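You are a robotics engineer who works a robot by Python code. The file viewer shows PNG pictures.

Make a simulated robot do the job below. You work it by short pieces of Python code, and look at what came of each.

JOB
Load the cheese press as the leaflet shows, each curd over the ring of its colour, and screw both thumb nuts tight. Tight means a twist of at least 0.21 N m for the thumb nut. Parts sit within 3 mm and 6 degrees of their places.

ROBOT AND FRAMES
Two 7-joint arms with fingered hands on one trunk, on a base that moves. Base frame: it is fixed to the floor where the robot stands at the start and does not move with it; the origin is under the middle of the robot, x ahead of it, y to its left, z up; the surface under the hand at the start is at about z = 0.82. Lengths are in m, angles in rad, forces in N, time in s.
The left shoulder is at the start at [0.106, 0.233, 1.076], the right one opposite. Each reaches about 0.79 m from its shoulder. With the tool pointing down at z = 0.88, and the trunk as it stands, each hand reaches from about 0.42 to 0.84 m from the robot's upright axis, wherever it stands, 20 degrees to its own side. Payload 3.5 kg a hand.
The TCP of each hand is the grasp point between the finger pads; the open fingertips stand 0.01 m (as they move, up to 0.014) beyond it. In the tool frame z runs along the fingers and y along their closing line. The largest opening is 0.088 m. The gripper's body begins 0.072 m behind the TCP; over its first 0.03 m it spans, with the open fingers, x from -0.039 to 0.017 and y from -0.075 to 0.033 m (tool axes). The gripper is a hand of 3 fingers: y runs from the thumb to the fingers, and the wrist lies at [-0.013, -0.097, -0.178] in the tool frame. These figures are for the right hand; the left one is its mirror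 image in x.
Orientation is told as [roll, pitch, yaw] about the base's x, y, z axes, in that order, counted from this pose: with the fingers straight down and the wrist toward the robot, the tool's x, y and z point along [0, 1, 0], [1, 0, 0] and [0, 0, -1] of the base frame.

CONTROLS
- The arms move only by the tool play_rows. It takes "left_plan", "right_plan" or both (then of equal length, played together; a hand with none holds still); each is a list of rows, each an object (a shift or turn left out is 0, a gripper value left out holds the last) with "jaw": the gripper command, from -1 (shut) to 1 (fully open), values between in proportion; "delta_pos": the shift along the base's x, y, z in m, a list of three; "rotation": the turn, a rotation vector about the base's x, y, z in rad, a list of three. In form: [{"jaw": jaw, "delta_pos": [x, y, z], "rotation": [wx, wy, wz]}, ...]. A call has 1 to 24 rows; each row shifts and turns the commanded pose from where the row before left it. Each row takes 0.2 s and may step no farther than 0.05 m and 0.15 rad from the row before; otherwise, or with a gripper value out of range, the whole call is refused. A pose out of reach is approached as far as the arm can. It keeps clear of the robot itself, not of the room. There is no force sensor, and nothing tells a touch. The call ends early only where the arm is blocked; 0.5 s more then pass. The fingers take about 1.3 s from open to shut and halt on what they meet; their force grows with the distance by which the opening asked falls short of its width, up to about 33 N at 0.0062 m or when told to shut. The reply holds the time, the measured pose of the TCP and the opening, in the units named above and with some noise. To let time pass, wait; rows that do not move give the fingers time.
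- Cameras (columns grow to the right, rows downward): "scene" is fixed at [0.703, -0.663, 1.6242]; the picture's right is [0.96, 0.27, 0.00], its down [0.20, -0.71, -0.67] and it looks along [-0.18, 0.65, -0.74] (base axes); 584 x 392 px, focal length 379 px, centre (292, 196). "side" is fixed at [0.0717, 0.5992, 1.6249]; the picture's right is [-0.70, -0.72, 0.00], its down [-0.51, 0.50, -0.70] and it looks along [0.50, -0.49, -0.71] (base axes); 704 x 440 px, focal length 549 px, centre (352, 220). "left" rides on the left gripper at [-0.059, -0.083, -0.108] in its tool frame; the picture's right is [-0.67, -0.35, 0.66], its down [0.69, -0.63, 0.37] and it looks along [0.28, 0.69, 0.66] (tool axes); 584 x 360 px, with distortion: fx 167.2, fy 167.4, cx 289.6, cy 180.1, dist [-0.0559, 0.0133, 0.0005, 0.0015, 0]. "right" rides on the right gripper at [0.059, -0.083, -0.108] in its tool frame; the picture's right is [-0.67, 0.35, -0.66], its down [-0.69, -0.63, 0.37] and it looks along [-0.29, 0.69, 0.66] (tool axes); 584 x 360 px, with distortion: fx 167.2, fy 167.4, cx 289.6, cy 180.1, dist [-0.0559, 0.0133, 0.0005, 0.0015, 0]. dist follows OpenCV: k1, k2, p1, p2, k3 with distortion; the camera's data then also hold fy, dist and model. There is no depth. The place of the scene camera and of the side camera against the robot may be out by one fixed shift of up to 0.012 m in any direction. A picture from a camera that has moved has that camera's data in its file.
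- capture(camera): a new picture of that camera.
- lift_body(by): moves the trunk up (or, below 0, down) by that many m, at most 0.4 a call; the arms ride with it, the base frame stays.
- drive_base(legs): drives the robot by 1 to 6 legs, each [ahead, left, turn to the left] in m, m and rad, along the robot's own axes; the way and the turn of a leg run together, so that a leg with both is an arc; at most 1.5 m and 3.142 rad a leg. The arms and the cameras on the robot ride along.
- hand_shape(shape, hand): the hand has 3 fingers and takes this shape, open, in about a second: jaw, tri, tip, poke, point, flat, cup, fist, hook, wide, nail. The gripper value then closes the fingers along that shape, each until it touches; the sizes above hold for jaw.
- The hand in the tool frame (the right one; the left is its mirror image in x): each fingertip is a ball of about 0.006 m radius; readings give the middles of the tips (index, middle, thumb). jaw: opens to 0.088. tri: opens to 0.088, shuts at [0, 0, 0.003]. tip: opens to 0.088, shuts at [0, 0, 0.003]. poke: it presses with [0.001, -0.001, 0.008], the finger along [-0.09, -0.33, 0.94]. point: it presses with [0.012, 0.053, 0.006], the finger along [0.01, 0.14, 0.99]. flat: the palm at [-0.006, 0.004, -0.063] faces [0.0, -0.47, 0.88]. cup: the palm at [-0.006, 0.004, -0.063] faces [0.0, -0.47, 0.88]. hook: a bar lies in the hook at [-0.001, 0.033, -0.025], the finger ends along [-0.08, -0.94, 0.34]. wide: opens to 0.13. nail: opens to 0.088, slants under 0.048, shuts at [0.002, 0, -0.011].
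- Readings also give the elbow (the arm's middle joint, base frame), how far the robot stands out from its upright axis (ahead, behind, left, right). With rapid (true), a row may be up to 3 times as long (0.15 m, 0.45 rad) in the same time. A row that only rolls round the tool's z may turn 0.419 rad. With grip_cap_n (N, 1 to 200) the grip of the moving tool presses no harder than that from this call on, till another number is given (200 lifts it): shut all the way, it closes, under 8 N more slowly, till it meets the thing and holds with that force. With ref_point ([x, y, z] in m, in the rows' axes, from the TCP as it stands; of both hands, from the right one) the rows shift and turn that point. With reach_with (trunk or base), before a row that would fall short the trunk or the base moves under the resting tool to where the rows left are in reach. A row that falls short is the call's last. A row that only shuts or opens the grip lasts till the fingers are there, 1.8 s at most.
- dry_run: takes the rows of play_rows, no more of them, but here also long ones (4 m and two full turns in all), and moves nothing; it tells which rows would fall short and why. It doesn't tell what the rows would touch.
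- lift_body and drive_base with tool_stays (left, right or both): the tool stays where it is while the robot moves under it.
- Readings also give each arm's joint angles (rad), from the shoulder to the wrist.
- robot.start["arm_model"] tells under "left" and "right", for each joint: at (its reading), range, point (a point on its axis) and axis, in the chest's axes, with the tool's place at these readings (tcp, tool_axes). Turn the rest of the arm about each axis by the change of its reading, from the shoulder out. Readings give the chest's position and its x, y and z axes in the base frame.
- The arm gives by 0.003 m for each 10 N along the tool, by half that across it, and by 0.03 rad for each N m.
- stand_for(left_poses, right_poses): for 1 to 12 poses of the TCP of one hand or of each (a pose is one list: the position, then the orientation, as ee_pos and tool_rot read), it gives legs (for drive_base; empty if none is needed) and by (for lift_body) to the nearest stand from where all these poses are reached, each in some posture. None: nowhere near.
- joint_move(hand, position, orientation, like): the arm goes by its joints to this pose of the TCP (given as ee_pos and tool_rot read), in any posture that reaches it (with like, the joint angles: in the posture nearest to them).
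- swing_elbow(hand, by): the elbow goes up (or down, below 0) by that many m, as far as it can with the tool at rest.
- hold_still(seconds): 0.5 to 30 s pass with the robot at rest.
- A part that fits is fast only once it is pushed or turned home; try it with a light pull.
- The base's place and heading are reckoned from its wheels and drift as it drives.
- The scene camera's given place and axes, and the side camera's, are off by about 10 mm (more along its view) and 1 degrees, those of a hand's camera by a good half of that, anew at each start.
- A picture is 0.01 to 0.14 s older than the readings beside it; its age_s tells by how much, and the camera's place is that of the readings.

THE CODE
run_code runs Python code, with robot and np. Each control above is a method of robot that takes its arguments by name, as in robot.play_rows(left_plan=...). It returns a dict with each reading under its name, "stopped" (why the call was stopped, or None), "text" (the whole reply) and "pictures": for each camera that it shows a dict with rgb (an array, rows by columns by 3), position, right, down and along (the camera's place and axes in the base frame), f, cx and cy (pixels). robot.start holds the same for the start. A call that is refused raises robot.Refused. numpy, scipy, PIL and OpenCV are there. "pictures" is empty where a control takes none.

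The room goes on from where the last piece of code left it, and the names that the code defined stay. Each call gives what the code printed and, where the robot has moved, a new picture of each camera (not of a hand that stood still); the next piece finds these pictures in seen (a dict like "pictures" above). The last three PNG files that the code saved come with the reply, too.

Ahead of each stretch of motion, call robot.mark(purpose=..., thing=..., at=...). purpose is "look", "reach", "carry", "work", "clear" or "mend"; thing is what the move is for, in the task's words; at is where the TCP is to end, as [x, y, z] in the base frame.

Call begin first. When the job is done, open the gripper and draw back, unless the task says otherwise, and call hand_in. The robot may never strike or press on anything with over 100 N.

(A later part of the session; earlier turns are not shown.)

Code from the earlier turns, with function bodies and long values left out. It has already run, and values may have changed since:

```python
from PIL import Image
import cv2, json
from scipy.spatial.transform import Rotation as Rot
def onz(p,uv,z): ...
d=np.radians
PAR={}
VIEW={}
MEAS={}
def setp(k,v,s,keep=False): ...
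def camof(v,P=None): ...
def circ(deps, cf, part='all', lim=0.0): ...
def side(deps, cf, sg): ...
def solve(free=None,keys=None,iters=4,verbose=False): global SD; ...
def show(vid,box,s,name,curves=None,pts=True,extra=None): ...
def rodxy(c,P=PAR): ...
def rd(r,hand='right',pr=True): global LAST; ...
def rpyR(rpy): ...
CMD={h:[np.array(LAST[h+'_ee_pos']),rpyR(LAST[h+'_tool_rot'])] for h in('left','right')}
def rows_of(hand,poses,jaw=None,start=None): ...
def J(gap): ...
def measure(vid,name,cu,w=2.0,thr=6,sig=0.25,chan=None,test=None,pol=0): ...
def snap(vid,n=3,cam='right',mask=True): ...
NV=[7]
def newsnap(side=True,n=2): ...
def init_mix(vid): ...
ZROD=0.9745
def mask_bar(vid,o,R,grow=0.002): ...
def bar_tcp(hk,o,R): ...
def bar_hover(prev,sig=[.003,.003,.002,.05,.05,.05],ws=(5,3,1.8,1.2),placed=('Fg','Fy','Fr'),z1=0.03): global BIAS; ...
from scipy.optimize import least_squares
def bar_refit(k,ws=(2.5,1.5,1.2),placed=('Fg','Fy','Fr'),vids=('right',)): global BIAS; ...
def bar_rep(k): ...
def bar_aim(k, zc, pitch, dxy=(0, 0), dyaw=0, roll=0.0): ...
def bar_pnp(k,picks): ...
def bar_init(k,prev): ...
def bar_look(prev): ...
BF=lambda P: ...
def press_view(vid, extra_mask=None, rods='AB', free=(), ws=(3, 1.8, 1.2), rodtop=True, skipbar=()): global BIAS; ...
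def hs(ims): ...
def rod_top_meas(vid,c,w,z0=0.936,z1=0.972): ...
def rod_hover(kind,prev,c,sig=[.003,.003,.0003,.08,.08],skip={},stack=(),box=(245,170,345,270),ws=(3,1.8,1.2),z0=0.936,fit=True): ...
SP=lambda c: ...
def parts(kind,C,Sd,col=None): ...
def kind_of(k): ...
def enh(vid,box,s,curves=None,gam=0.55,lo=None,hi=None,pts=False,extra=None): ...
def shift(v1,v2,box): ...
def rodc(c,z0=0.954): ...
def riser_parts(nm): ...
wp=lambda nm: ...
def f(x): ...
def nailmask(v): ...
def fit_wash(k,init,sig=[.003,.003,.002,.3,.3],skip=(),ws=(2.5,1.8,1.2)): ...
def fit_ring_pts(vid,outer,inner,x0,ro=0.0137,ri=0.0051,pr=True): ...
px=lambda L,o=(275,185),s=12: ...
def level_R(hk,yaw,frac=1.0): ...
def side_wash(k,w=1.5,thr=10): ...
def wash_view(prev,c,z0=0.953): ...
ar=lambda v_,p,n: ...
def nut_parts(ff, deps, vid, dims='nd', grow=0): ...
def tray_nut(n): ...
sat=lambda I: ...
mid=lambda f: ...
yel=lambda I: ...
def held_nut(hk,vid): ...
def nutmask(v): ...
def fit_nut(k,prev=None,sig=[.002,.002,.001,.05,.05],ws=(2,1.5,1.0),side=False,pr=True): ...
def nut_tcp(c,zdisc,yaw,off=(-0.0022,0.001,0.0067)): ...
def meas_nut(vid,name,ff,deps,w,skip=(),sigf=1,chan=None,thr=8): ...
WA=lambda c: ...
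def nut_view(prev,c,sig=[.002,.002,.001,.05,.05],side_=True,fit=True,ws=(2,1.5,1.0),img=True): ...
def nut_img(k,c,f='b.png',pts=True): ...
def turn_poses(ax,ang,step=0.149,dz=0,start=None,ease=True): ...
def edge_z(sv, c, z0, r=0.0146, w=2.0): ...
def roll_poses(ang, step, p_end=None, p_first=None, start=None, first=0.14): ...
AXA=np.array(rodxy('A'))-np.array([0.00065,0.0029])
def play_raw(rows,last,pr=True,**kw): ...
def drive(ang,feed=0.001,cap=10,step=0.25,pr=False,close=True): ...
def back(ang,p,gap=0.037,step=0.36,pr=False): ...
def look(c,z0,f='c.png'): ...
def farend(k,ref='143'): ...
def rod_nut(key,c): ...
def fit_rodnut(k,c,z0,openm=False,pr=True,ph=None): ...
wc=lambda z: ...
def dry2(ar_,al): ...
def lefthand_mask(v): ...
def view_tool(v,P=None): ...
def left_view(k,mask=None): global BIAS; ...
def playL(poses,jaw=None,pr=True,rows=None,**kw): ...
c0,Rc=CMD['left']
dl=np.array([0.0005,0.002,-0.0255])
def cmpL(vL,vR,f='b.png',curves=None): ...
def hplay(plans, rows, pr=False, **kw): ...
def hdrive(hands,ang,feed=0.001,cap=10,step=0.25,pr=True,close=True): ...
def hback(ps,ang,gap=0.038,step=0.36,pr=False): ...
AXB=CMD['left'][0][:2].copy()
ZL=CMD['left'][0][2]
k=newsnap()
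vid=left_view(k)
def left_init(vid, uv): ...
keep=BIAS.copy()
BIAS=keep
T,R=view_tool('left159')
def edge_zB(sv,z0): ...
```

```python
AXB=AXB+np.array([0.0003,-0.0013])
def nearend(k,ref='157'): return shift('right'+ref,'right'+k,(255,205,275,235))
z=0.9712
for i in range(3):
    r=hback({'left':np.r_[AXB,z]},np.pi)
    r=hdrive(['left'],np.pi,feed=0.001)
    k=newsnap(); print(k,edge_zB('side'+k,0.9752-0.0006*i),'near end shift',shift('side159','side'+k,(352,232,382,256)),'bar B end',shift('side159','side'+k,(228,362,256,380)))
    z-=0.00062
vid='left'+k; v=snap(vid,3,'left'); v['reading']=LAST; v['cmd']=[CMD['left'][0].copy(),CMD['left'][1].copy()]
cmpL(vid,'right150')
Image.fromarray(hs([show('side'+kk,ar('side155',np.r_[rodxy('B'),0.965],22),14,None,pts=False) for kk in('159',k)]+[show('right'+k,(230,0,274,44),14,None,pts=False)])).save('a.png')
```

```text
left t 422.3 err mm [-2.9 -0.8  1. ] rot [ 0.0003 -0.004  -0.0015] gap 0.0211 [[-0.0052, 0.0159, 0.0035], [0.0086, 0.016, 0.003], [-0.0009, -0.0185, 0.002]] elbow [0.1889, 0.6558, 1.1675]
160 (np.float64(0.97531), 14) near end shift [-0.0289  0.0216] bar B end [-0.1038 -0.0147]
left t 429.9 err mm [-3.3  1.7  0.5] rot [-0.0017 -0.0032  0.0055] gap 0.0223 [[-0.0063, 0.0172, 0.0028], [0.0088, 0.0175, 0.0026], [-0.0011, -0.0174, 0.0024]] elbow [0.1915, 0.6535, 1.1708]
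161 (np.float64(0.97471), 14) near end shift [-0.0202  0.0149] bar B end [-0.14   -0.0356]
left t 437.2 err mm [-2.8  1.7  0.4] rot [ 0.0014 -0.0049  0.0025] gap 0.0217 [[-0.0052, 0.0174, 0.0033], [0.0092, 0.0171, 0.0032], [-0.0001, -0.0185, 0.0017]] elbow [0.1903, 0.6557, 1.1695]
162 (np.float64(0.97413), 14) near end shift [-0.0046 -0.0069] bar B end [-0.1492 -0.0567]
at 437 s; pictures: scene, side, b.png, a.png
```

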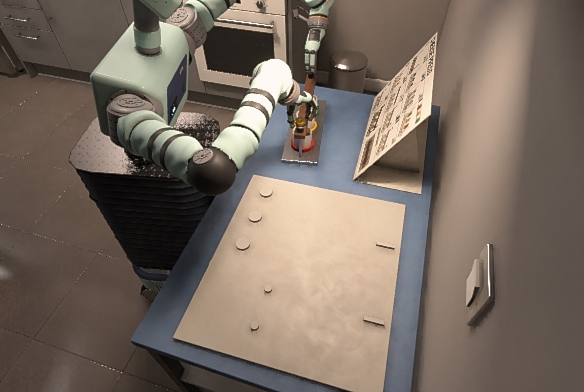

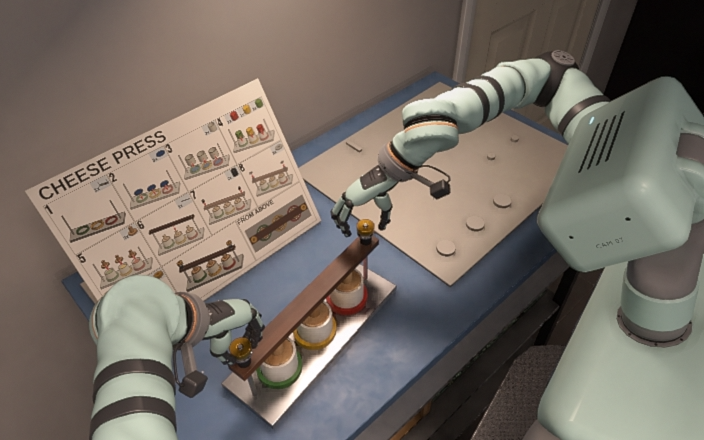

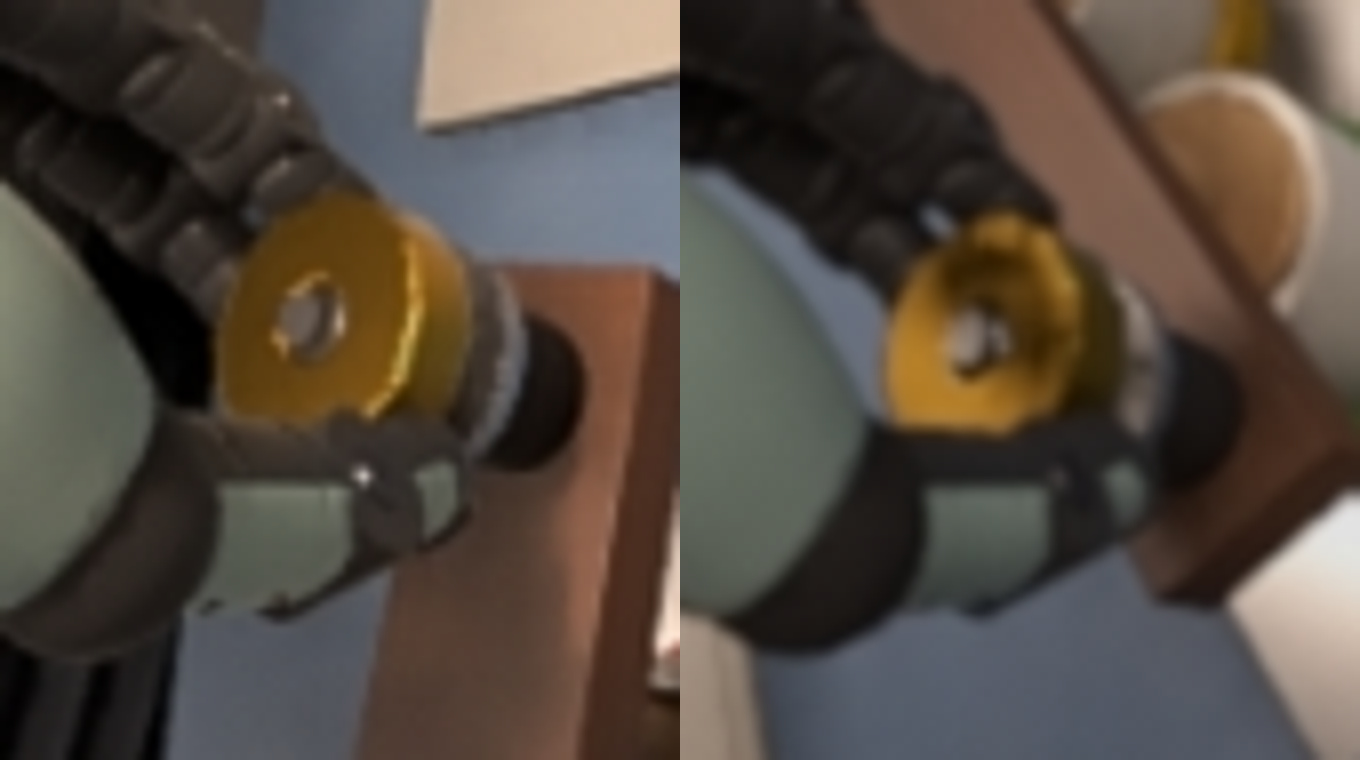

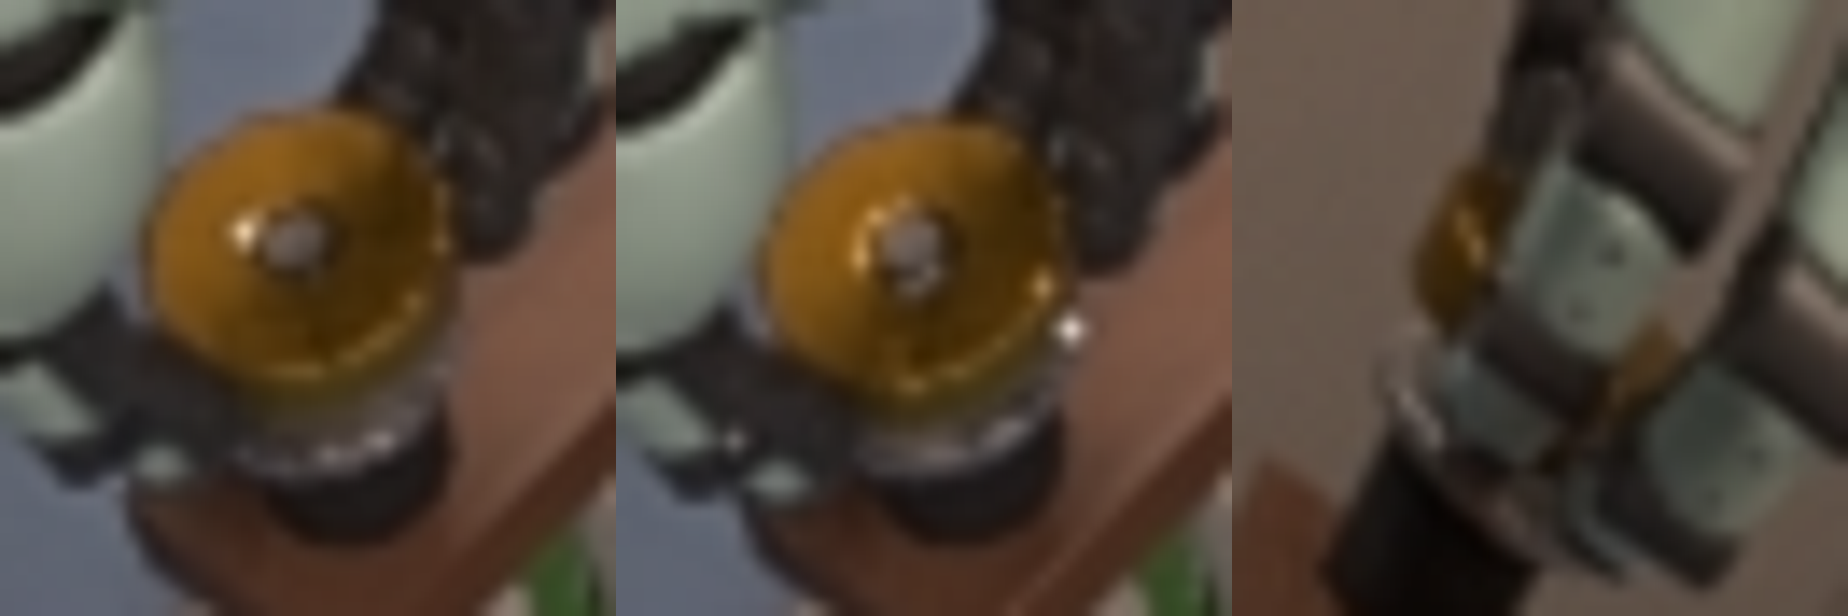

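```python
ims=[enh('right157',(232,2,272,52),12,gam=0.6,lo=0,hi=200),enh('right148',(228,12,268,62),12,gam=0.6,lo=0,hi=200),enh('left162',(226,98,266,148),12,gam=0.6,lo=0,hi=200)]
Image.fromarray(hs(ims)).save('a.png')
```

```text
at 437 s; pictures: a.png
```

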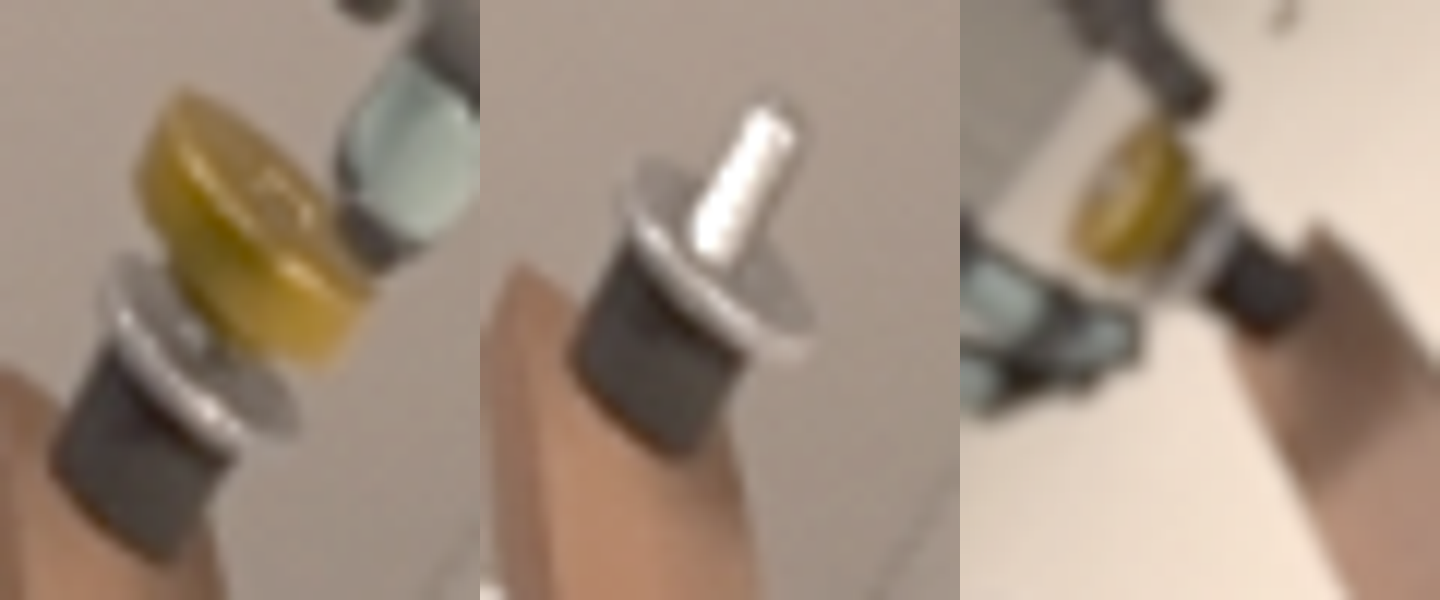

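```python
def fit_farB(k,zn=0.9748,zw=0.9567,relocate=True):
    vid='right'+k; v=VIEW[vid]
    if relocate:
        keep=BIAS.copy(); init_mix(vid); press_view(vid,extra_mask=[(*rodxy(c_),0.933,0.976,0.016) for c_ in 'AB'])
    m=v.pop('mask'); setp('fb',[zn,zw,0,0,0,0],[.003,.003,.001,.001,.001,.001])
    N=lambda P:np.array(rodxy('B',P))+P['fb'][2:4]; W=lambda P:np.array(rodxy('B',P))+P['fb'][4:6]
    cs={'nt':circ(['fb'],lambda P:(*N(P),P['fb'][0],0.0147),'far',0.05),'nb':circ(['fb'],lambda P:(*N(P),P['fb'][0]-0.0089,0.0147),'near',0.05),
        'wt':circ(['fb'],lambda P:(*W(P),P['fb'][1],0.0139),'far',0.05),'wb':circ(['fb'],lambda P:(*W(P),P['fb'][1]-0.0035,0.0139),'near',0.05)}
    for s in(1,-1): cs['ns%d'%s]=side(['fb'],lambda P:(*N(P),P['fb'][0]-0.008,P['fb'][0]-0.001,0.0147),s)
    for w in(2,1.2,1.0):
        for nm,cu in cs.items():
            if nm=='wt': continue
            measure(vid,'fb'+nm,cu,w,chan=(lambda I:I[...,2]) if nm[0]=='n' else None,thr=6)
        solve(['fb'],iters=3)
    v['mask']=m; print(k,PAR['fb'],SD['fb'],'gap',PAR['fb'][0]-PAR['fb'][1]-0.0141)
    hub=[circ([],lambda P:(*N(P),P['fb'][0]-0.0141,0.008),'near'),cs['wt'],circ([],lambda P:(*W(P),P['fb'][1],0.0139),'near'),circ([],lambda P:(*rodxy('B',P),0.9328,0.0097),'near')]
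    return enh(vid,ar(vid,np.r_[rodxy('B'),0.958],25),14,gam=0.6,lo=0,hi=200,pts=True,curves=hub)
Image.fromarray(fit_farB('157')).save('a.png')
```

```text
right157 0.214 tcp [0.4953 0.1726 0.9694] [0.0003 0.0002 0.0002] bias [ 0.      0.0032  0.0001  0.005  -0.0011 -0.0043]
157 [ 0.9746  0.9584 -0.0001  0.0012 -0.      0.0001] [0.0003 0.0004 0.0002 0.0009 0.0006 0.001 ] gap 0.002079197679798696
at 437 s; pictures: a.png
```

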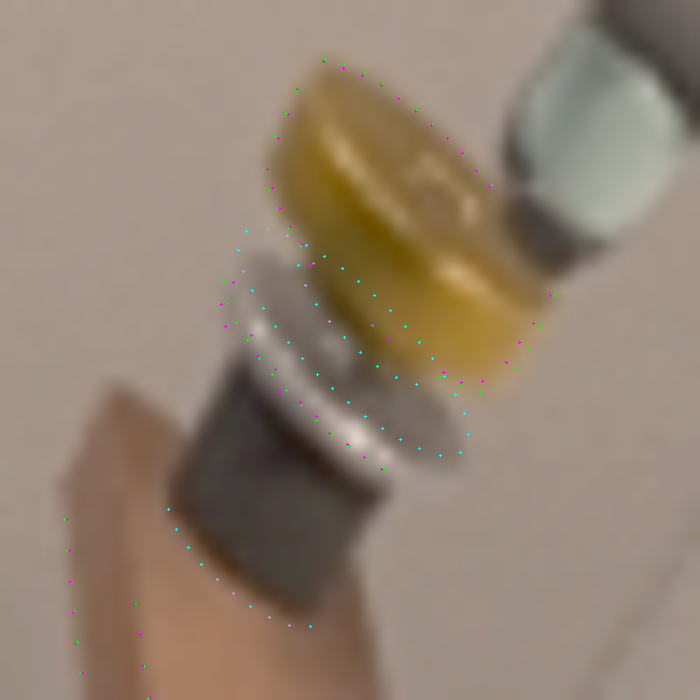

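```python
r=hback({'left':np.r_[AXB,0.9693]},np.pi,pr=True)
print(CMD['right'][0],CMD['left'][0])
r=hdrive(['right','left'],np.pi,feed=0.0008)
def both_view(zA,zB,f='a.png'):
    k=newsnap(); vid='right'+k; init_mix(vid)
    press_view(vid,extra_mask=[(*rodxy(c_),0.933,0.976,0.016) for c_ in 'AB'])
    v=snap('left'+k,3,'left'); v['reading']=LAST; v['cmd']=[CMD['left'][0].copy(),CMD['left'][1].copy()]
    print(k,'side zA',np.round(edge_z('side'+k,'A',zA+0.0017),5),'zB',edge_zB('side'+k,zB+0.0017))
    top=hs([enh(vid,(262,183,322,238),10,gam=0.7,lo=0,hi=220),enh('left'+k,(262,183,322,238),10,gam=0.7,lo=0,hi=220)])
    bot=hs([show('side'+k,ar('side155',np.r_[rodxy(c),0.962],n),300/n,None,pts=False) for c,n in(('A',20),('B',25))])
    Image.fromarray(np.vstack([top,bot])).save(f); return k
k=both_view(0.9717,0.9719)
```

```text
left t 440.9 err mm [-2.2  0.5  0.2] rot [0.0009 0.0011 0.0069] gap 0.0366 [[-0.0053, 0.0254, 0.004], [0.009, 0.0248, 0.0035], [-0.0004, -0.0263, 0.0027]] elbow [0.2452, 0.4843, 1.3061]
[0.4953 0.1694 0.9693] [0.4596 0.4499 0.9693]
right t 445.3 err mm [-0.6  2.7  1. ] rot [-0.0087 -0.0037 -0.0053] gap 0.0181 [[0.0051, 0.0168, 0.004], [-0.0101, 0.0141, 0.0027], [0.0006, -0.0184, 0.0021]] elbow [0.4137, 0.0074, 1.205]
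left t 445.3 err mm [-2.7  1.3 -0.1] rot [-0.0016 -0.0042  0.0035] gap 0.0211 [[-0.0044, 0.0164, 0.0031], [0.0099, 0.0162, 0.0029], [-0.0017, -0.0177, 0.002]] elbow [0.1919, 0.6539, 1.1672]
right163 0.211 tcp [0.4966 0.1733 0.9692] [0.0003 0.0003 0.0002] bias [ 0.0012  0.0039  0.0007 -0.0104 -0.0049 -0.0057]
163 side zA [ 0.9736 12.    ] zB (np.float64(0.97436), 14)
at 445 s; pictures: scene, right, side, a.png
```

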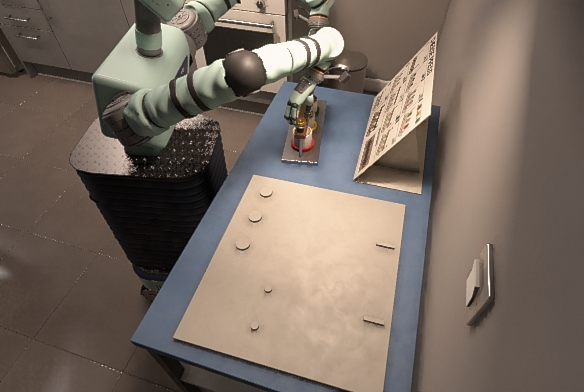

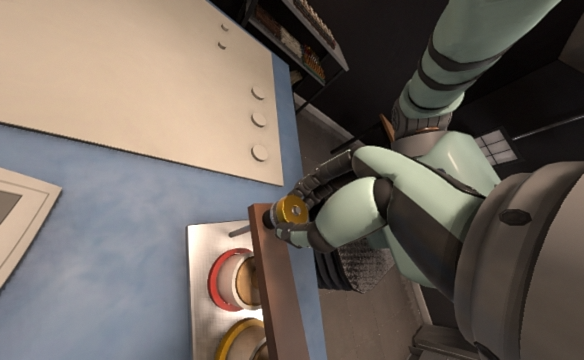

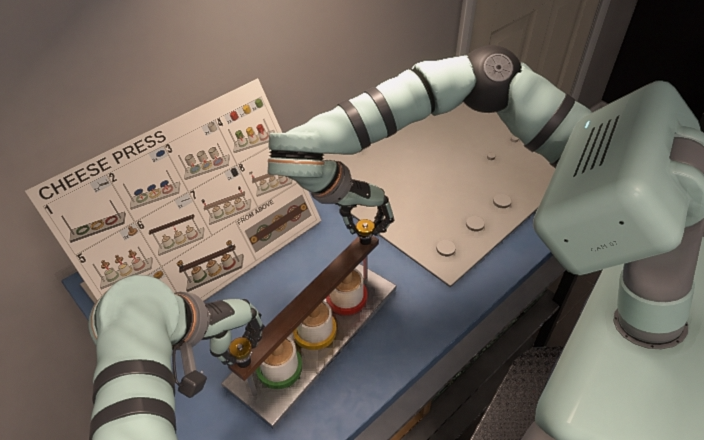

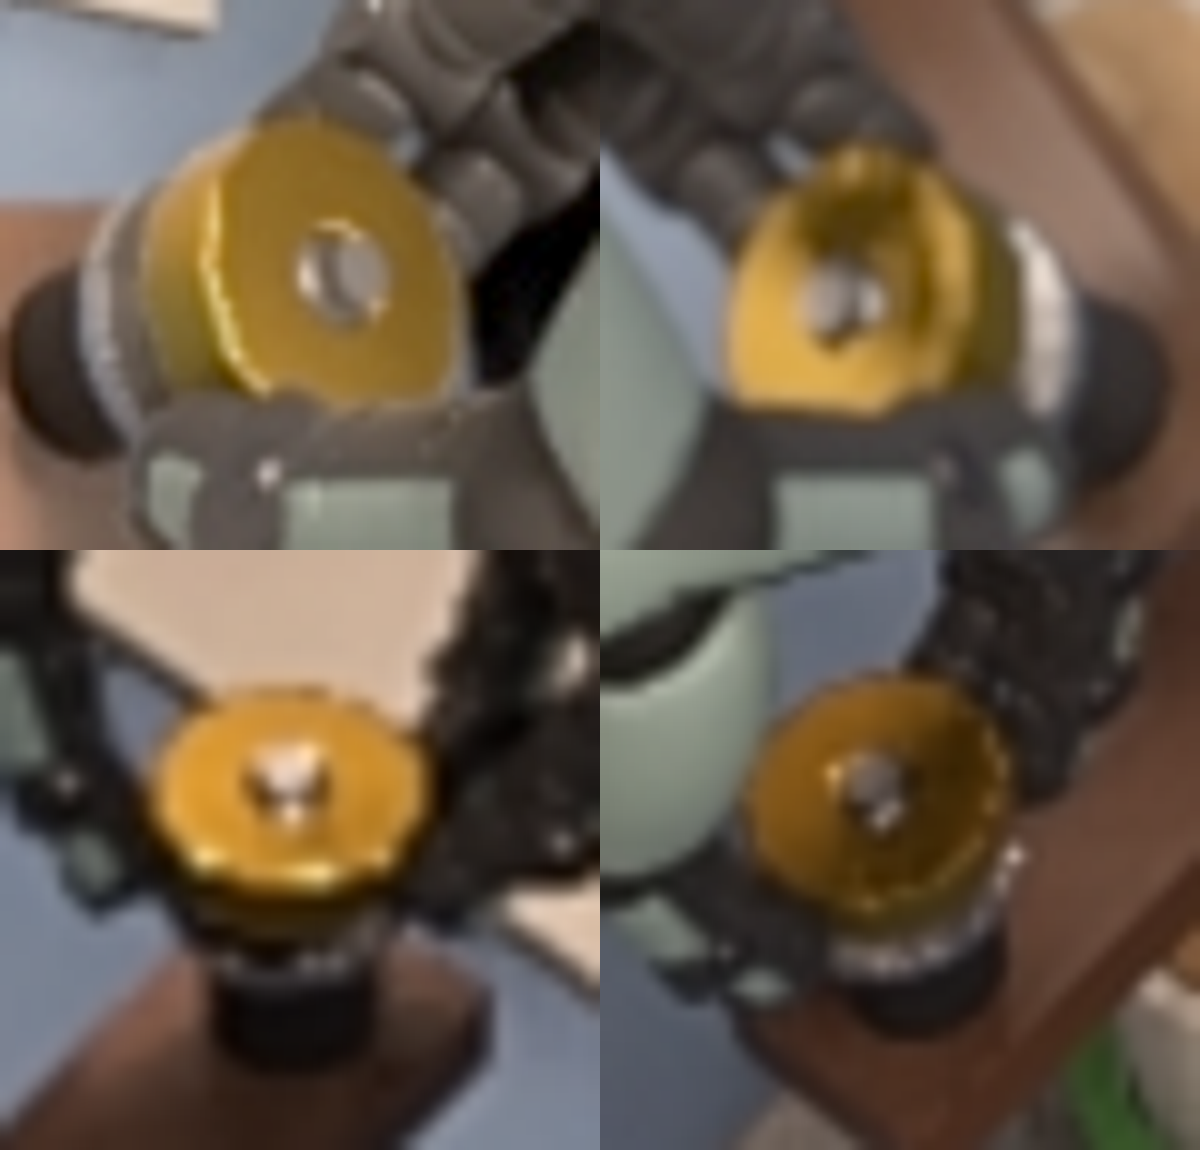

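```python
def mshift(v1,v2,poly,chan=lambda I:I.mean(2),mode=cv2.MOTION_TRANSLATION):
    A=chan(VIEW[v1]['rgb'].astype(np.float32)); B=chan(VIEW[v2]['rgb'].astype(np.float32))
    m=np.zeros(A.shape,np.uint8); cv2.fillPoly(m,[np.array(poly,np.int32)],1); ys,xs=np.nonzero(m)
    from scipy.ndimage import map_coordinates,gaussian_filter
    A=gaussian_filter(A,0.6); B=gaussian_filter(B,0.6); a=A[ys,xs]
    f=lambda p:p[2]*map_coordinates(B,[ys+p[1],xs+p[0]],order=3,prefilter=True)+p[3]-a
    return least_squares(f,[0,0,1,0],loss='soft_l1',f_scale=3).x[:2].round(2)
box=lambda a,b,c,d_:[(a,b),(c,b),(c,d_),(a,d_)]
for v1,v2 in(('right147','right149'),('right149','right150'),('right150','right163')):
    print(v1,v2,'nut far rim',mshift(v1,v2,[(303,200),(308,200),(311,212),(310,218),(305,218),(305,210)]),'nut near',mshift(v1,v2,box(274,203,280,216)),'spacer',mshift(v1,v2,box(259,212,268,230)),'washer',mshift(v1,v2,box(268,203,273,222)))
for v1,v2 in(('left159','left162'),('left162','left163')):
    print(v1,v2,'nut far rim',mshift(v1,v2,box(272,208,278,221)),'nut near',mshift(v1,v2,box(297,204,305,220)),'spacer',mshift(v1,v2,box(314,212,322,230)),'tip',mshift(v1,v2,box(282,209,287,217)))
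top=hs([enh(v_,(262,190,312,230),9,gam=0.7,lo=0,hi=220) for v_ in('right147','right149','right150','right163')])
bot=hs([enh(v_,(270,190,320,230),9,gam=0.7,lo=0,hi=220) for v_ in('left158','left159','left162','left163')])
Image.fromarray(np.vstack([top,bot])).save('a.png')
top=hs([show('side'+kk,ar('side155',np.r_[rodxy('A'),0.965],15),15,None,pts=False) for kk in('147','149','150','163')])
bot=hs([show('side'+kk,ar('side155',np.r_[rodxy('B'),0.965],18),12.5,None,pts=False) for kk in('160','161','162','163')])
Image.fromarray(np.vstack([top,bot])).save('b.png')
```

```text
right147 right149 nut far rim [0.01 0.16] nut near [ 0.04 -0.  ] spacer [ 0.33 -0.43] washer [ 0.37 -0.23]
right149 right150 nut far rim [0.07 0.29] nut near [-0.01  0.46] spacer [0.44 0.18] washer [0.41 0.14]
right150 right163 nut far rim [ 0.36 -0.24] nut near [0.01 0.5 ] spacer [0.31 0.17] washer [0.43 0.16]
left159 left162 nut far rim [0. 0.] nut near [-0.4 -0.6] spacer [-0.12 -0.44] tip [0.28 6.29]
left162 left163 nut far rim [-0.06  0.21] nut near [-0.04  2.16] spacer [-0.01  0.1 ] tip [-0.06  0.43]
at 445 s; pictures: a.png, b.png
```

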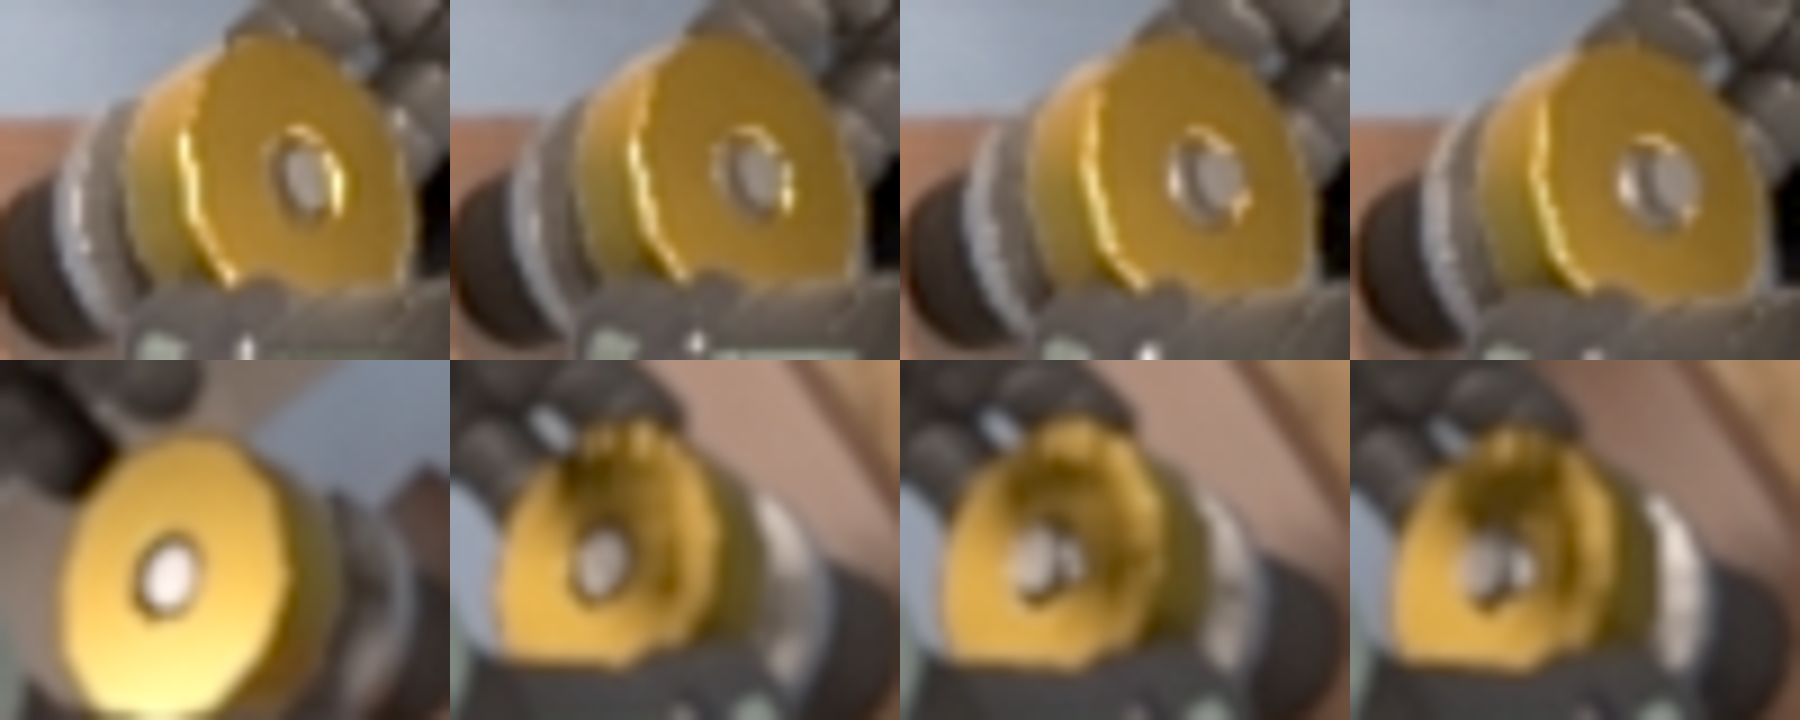

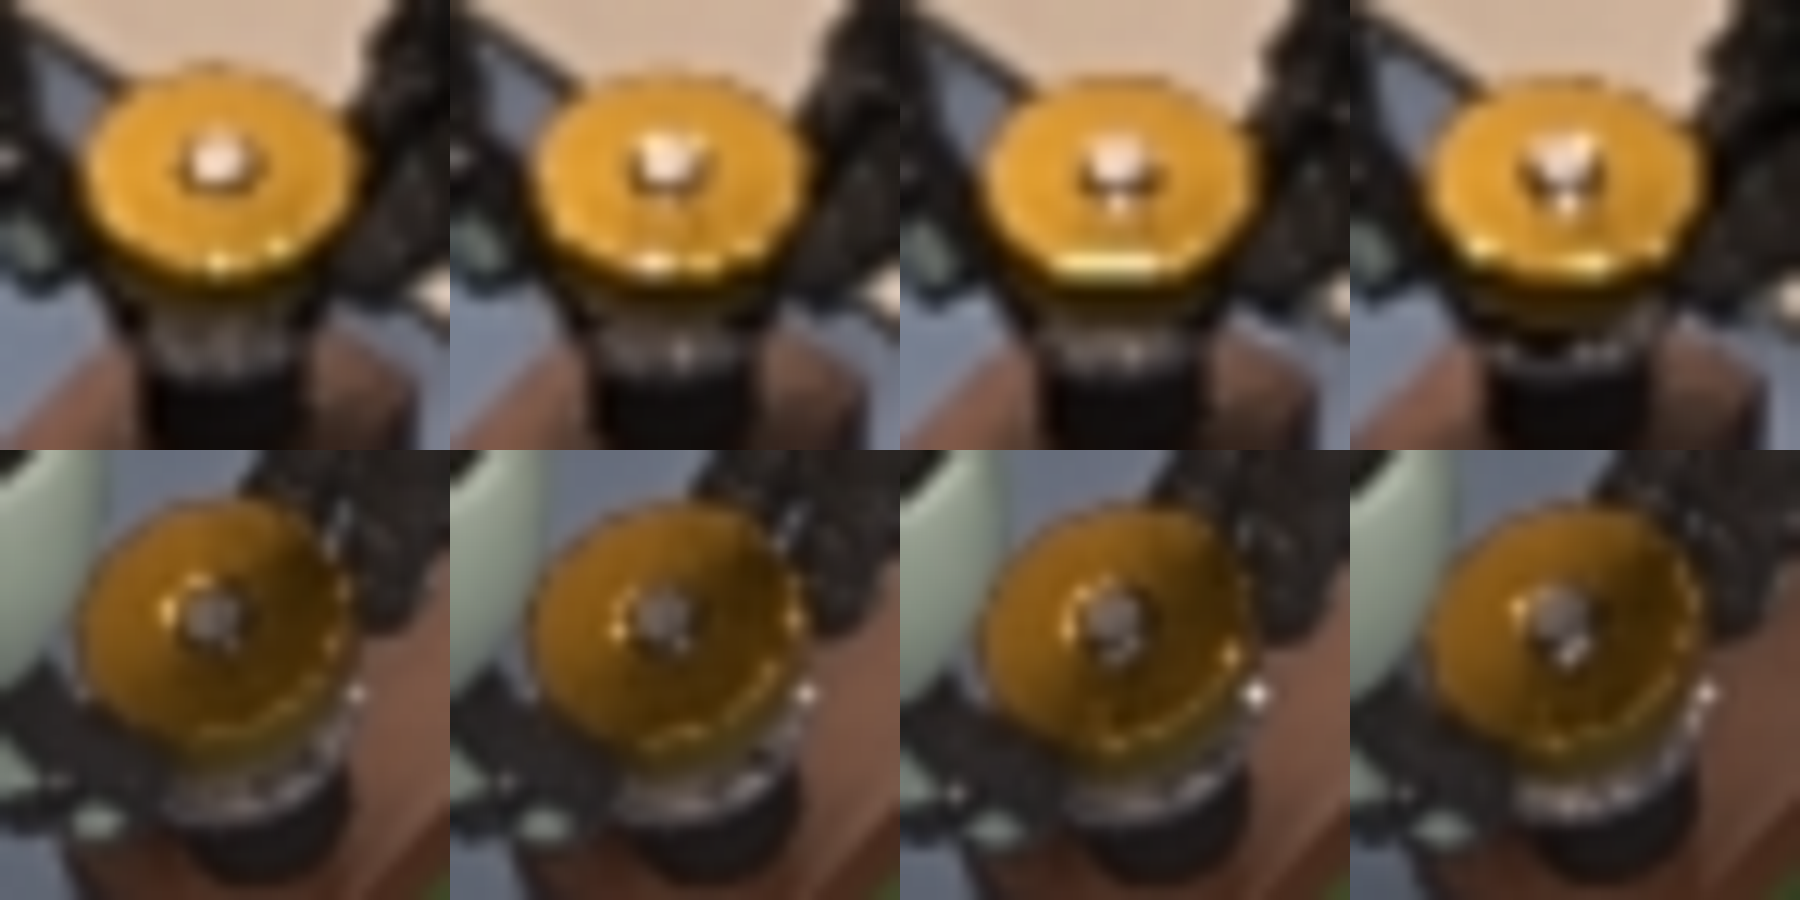

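```python
r=hback({'right':np.r_[AXA,0.9684],'left':np.r_[AXB,0.9688]},np.pi,pr=True)
def quick(n=3):
    NV[0]+=1; k=str(NV[0])
    snap('right'+k,n); v=snap('left'+k,n,'left'); v['reading']=LAST; v['cmd']=[CMD['left'][0].copy(),CMD['left'][1].copy()]
    s=snap('side'+k,n,'side'); s['rv']='right'+k
    return k
def strip(ks,f='a.png',s=8):
    top=hs([enh('right'+kk,(268,186,320,238),s,gam=0.7,lo=0,hi=220) for kk in ks])
    bot=hs([enh('left'+kk,(266,186,318,238),s,gam=0.7,lo=0,hi=220) for kk in ks])
    Image.fromarray(np.vstack([top,bot])).save(f)
r=rd(robot.play_rows(right_plan=[{'jaw':-1.0}],left_plan=[{'jaw':-1.0}],grip_cap_n=10),pr=False)
ks=[quick()]
for i in range(2):
    r=hdrive(['right','left'],d(90),feed=0.0004,close=False); ks.append(quick())
strip(ks+['163']); print(ks)
print('side zA',np.round(edge_z('side'+ks[-1],'A',0.9732),5),'zB',edge_zB('side'+ks[-1],0.9735))
```

```text
right t 448.8 err mm [ 1.   4.3 -0.1] rot [ 0.0074 -0.0052  0.0001] gap 0.039 [[0.0051, 0.0253, 0.0042], [-0.009, 0.0247, 0.0028], [0.0003, -0.0268, 0.002]] elbow [0.3889, -0.192, 1.2012]
left t 448.8 err mm [-0.4  1.2  0.4] rot [0.0029 0.0013 0.0029] gap 0.0368 [[-0.0055, 0.0253, 0.0032], [0.0087, 0.0255, 0.0025], [-0.0004, -0.0261, 0.0033]] elbow [0.249, 0.4862, 1.3066]
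right t 453.2 err mm [-0.3  3.6  0.9] rot [ 0.0011 -0.0106 -0.0061] gap 0.0189 [[0.0055, 0.0162, 0.0041], [-0.0105, 0.0141, 0.0031], [-0.0021, -0.0189, 0.0021]] elbow [0.398, -0.0507, 1.2495]
left t 453.2 err mm [-1.5 -0.3  1.8] rot [-0.      0.     -0.0003] gap 0.0198 [[-0.0061, 0.0163, 0.0041], [0.009, 0.0163, 0.0021], [-0.0005, -0.018, 0.0033]] elbow [0.1547, 0.6467, 1.2214]
right t 455.2 err mm [-1.2  5.   0.7] rot [-0.0153 -0.0027 -0.0033] gap 0.0193 [[0.0049, 0.0172, 0.0047], [-0.0106, 0.0143, 0.0038], [-0.0003, -0.0181, 0.0017]] elbow [0.412, 0.0082, 1.2046]
left t 455.2 err mm [-2.8 -0.1  0.4] rot [-0.0035 -0.0053  0.0045] gap 0.02 [[-0.0061, 0.0163, 0.0041], [0.009, 0.0163, 0.0021], [-0.0005, -0.018, 0.0033]] elbow [0.1893, 0.6551, 1.1684]
['164', '165', '166']
side zA [ 0.9728 12.    ] zB (np.float64(0.97293), 14)
at 455 s; pictures: scene, side, a.png
```

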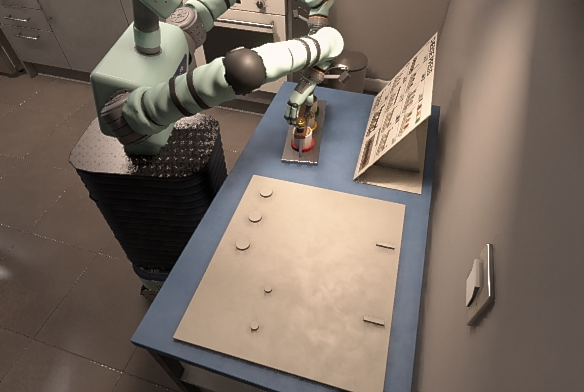

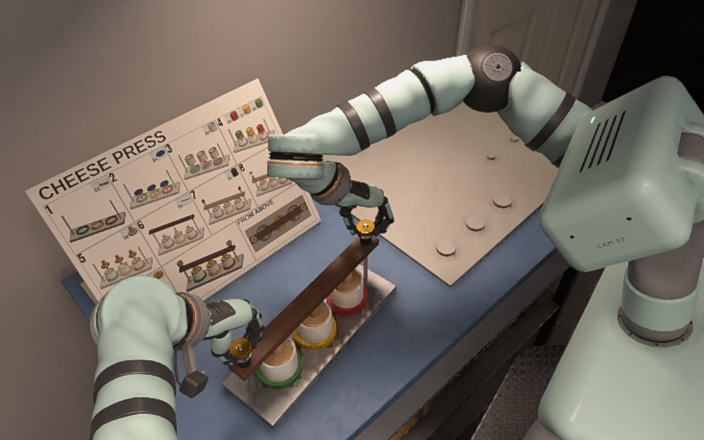

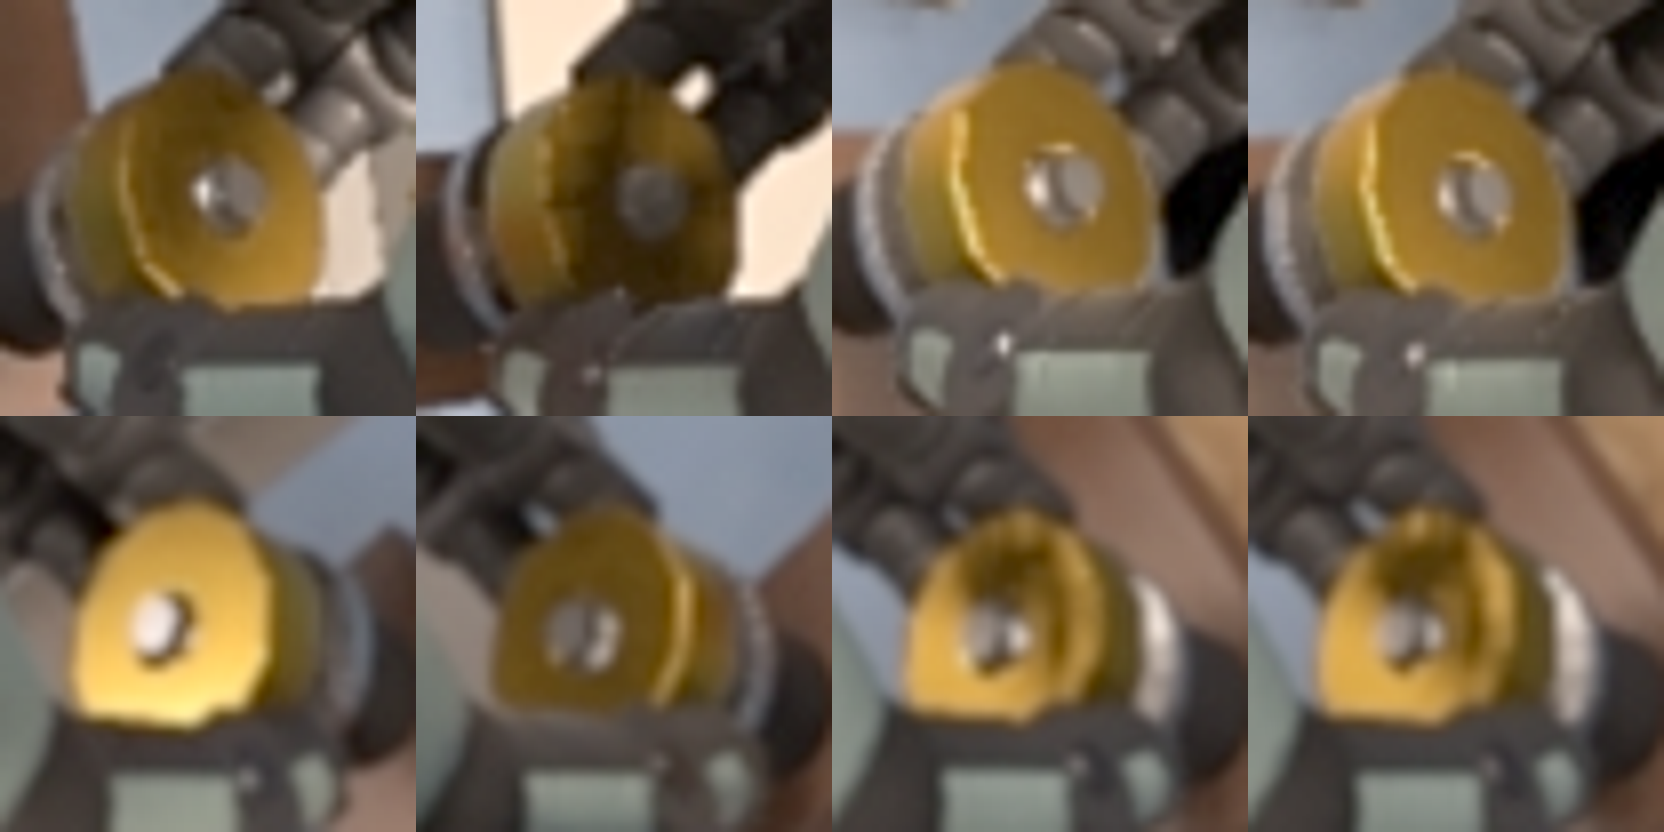

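```python
r=hback({'right':np.r_[AXA,0.9680],'left':np.r_[AXB,0.9684]},np.pi,pr=False)
r=rd(robot.play_rows(right_plan=[{'jaw':-1.0}],left_plan=[{'jaw':-1.0}],grip_cap_n=10),pr=False)
print(r['right_fingertips'],r['left_fingertips'],r['right_tool_rot'],r['left_tool_rot'])
ks=[quick()]
r=hdrive(['right','left'],d(75),feed=0.0004,close=False,step=0.2); ks.append(quick())
strip(ks+['164','165']); print(ks)
```

```text
[[0.0047, 0.0166, 0.0034], [-0.0099, 0.0141, 0.0027], [0.0003, -0.02, 0.0018]] [[-0.0046, 0.0185, 0.0033], [0.0099, 0.0165, 0.0029], [-0.0008, -0.0183, 0.0034]] [0.009, -0.001, 0.957] [-0.001, -0.003, 1.66]
right t 462.6 err mm [0.6 2.9 0.7] rot [ 0.0041 -0.009  -0.0099] gap 0.0195 [[0.0049, 0.0151, 0.0029], [-0.0096, 0.014, 0.004], [-0.0022, -0.0191, 0.002]] elbow [0.3964, -0.0761, 1.2472]
left t 462.6 err mm [-0.9 -0.5  1.3] rot [ 0.0035 -0.0009 -0.0031] gap 0.0233 [[-0.0055, 0.0164, 0.0034], [0.0089, 0.0167, 0.0031], [-0.0012, -0.0179, 0.0021]] elbow [0.1728, 0.6272, 1.2354]
['167', '168']
at 463 s; pictures: scene, right, left, side, a.png
```

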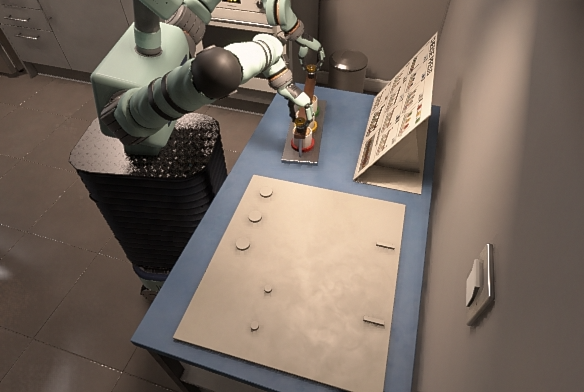

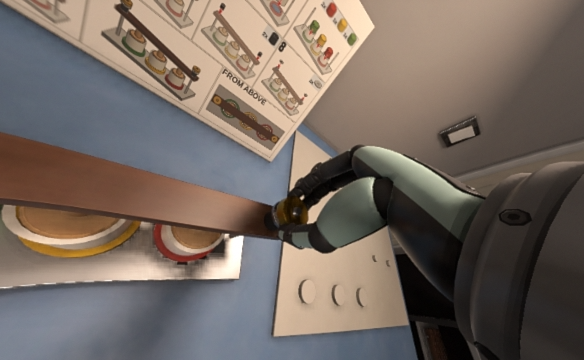

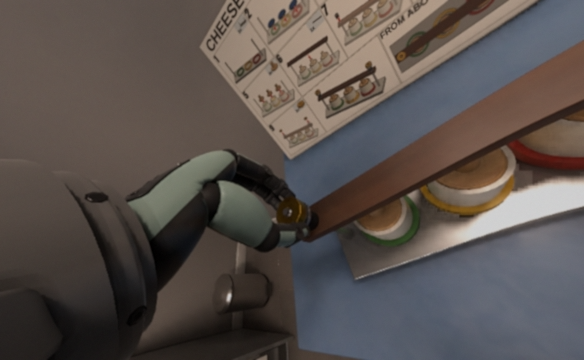

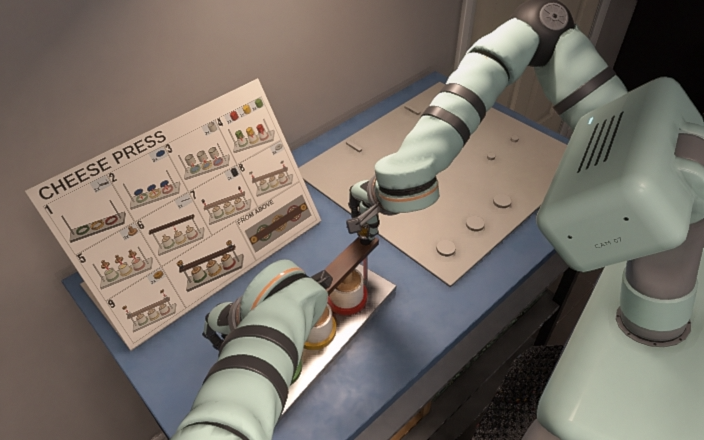

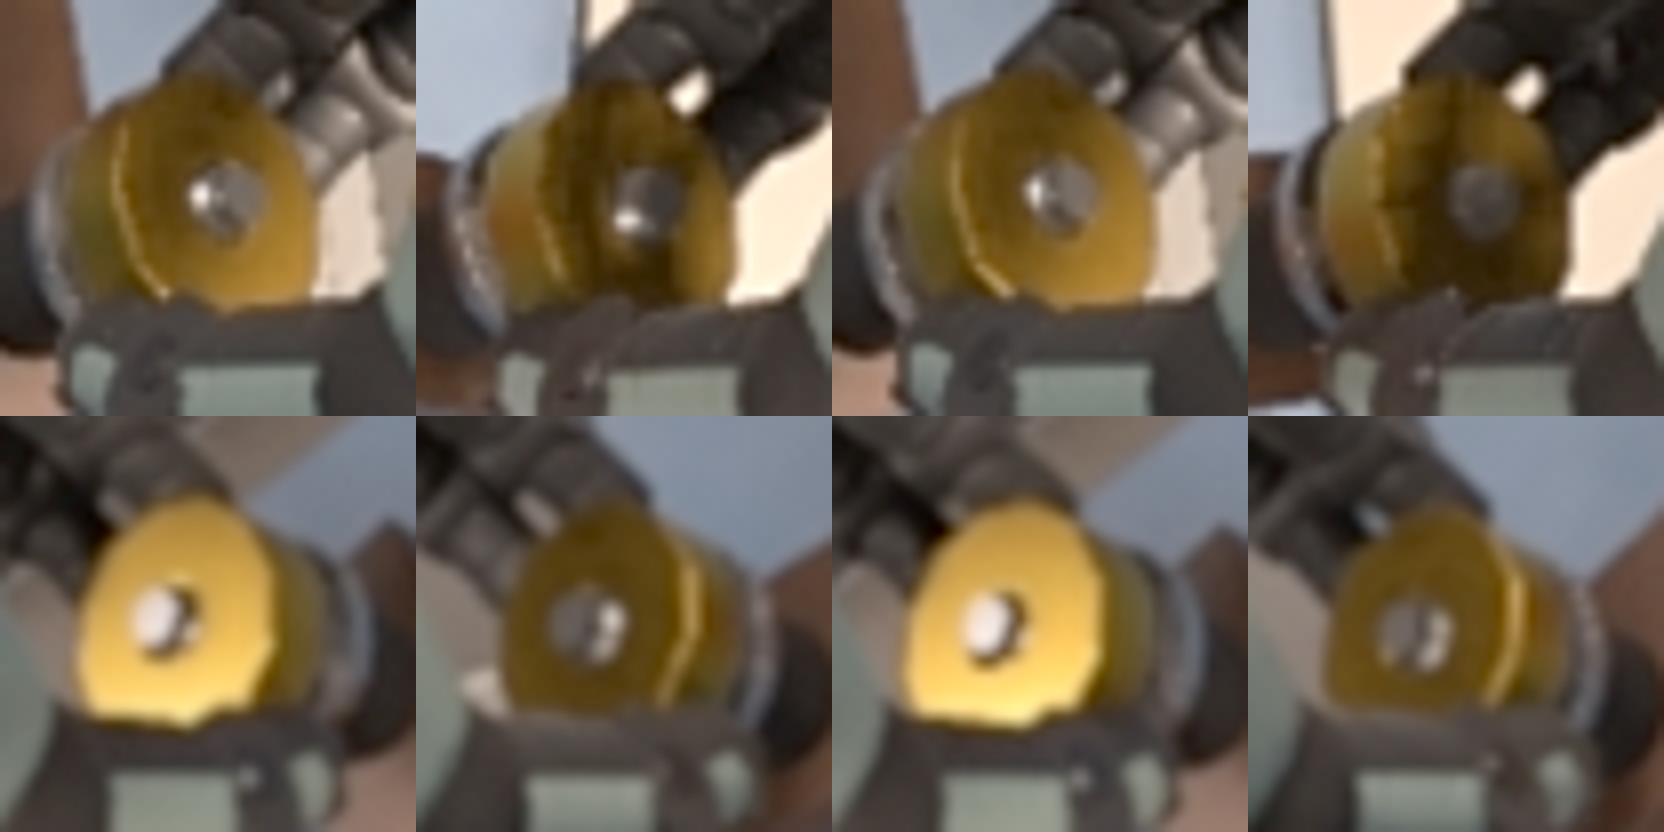

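```python
r=hdrive(['right','left'],d(105),feed=0.0004,close=False,step=0.2); ks.append(quick())
strip([ks[-1],'166','163']); print(ks)
print('side zA',np.round(edge_z('side'+ks[-1],'A',0.9725),5),'zB',edge_zB('side'+ks[-1],0.9725))
kk=ks[-1]
print('bar ends',shift('side163','side'+kk,(356,240,384,258)),shift('side163','side'+kk,(228,362,256,380)))
top=hs([show('side'+k_,ar('side155',np.r_[rodxy('A'),0.96],20),12,None,pts=False) for k_ in('163','166',kk)])
bot=hs([show('side'+k_,ar('side155',np.r_[rodxy('B'),0.96],24),10,None,pts=False) for k_ in('163','166',kk)])
Image.fromarray(np.vstack([top,bot])).save('b.png')
```

```text
right t 465.0 err mm [-2.4  4.2  1.2] rot [-0.0107 -0.0047 -0.0093] gap 0.0203 [[0.0056, 0.0168, 0.0031], [-0.0086, 0.0147, 0.0042], [0.0002, -0.0177, 0.003]] elbow [0.4169, 0.0055, 1.2056]
left t 465.0 err mm [-2.9  0.6  1.2] rot [-0.0097 -0.0038 -0.0045] gap 0.0234 [[-0.0055, 0.0164, 0.0034], [0.0093, 0.0161, 0.0034], [-0.0017, -0.0175, 0.0024]] elbow [0.1883, 0.6527, 1.1699]
['167', '168', '169']
side zA [ 0.9717 12.    ] zB (np.float64(0.97231), 14)
bar ends [0.1359 0.1859] [0.2112 0.1987]
at 465 s; pictures: scene, right, left, side, a.png, b.png
```

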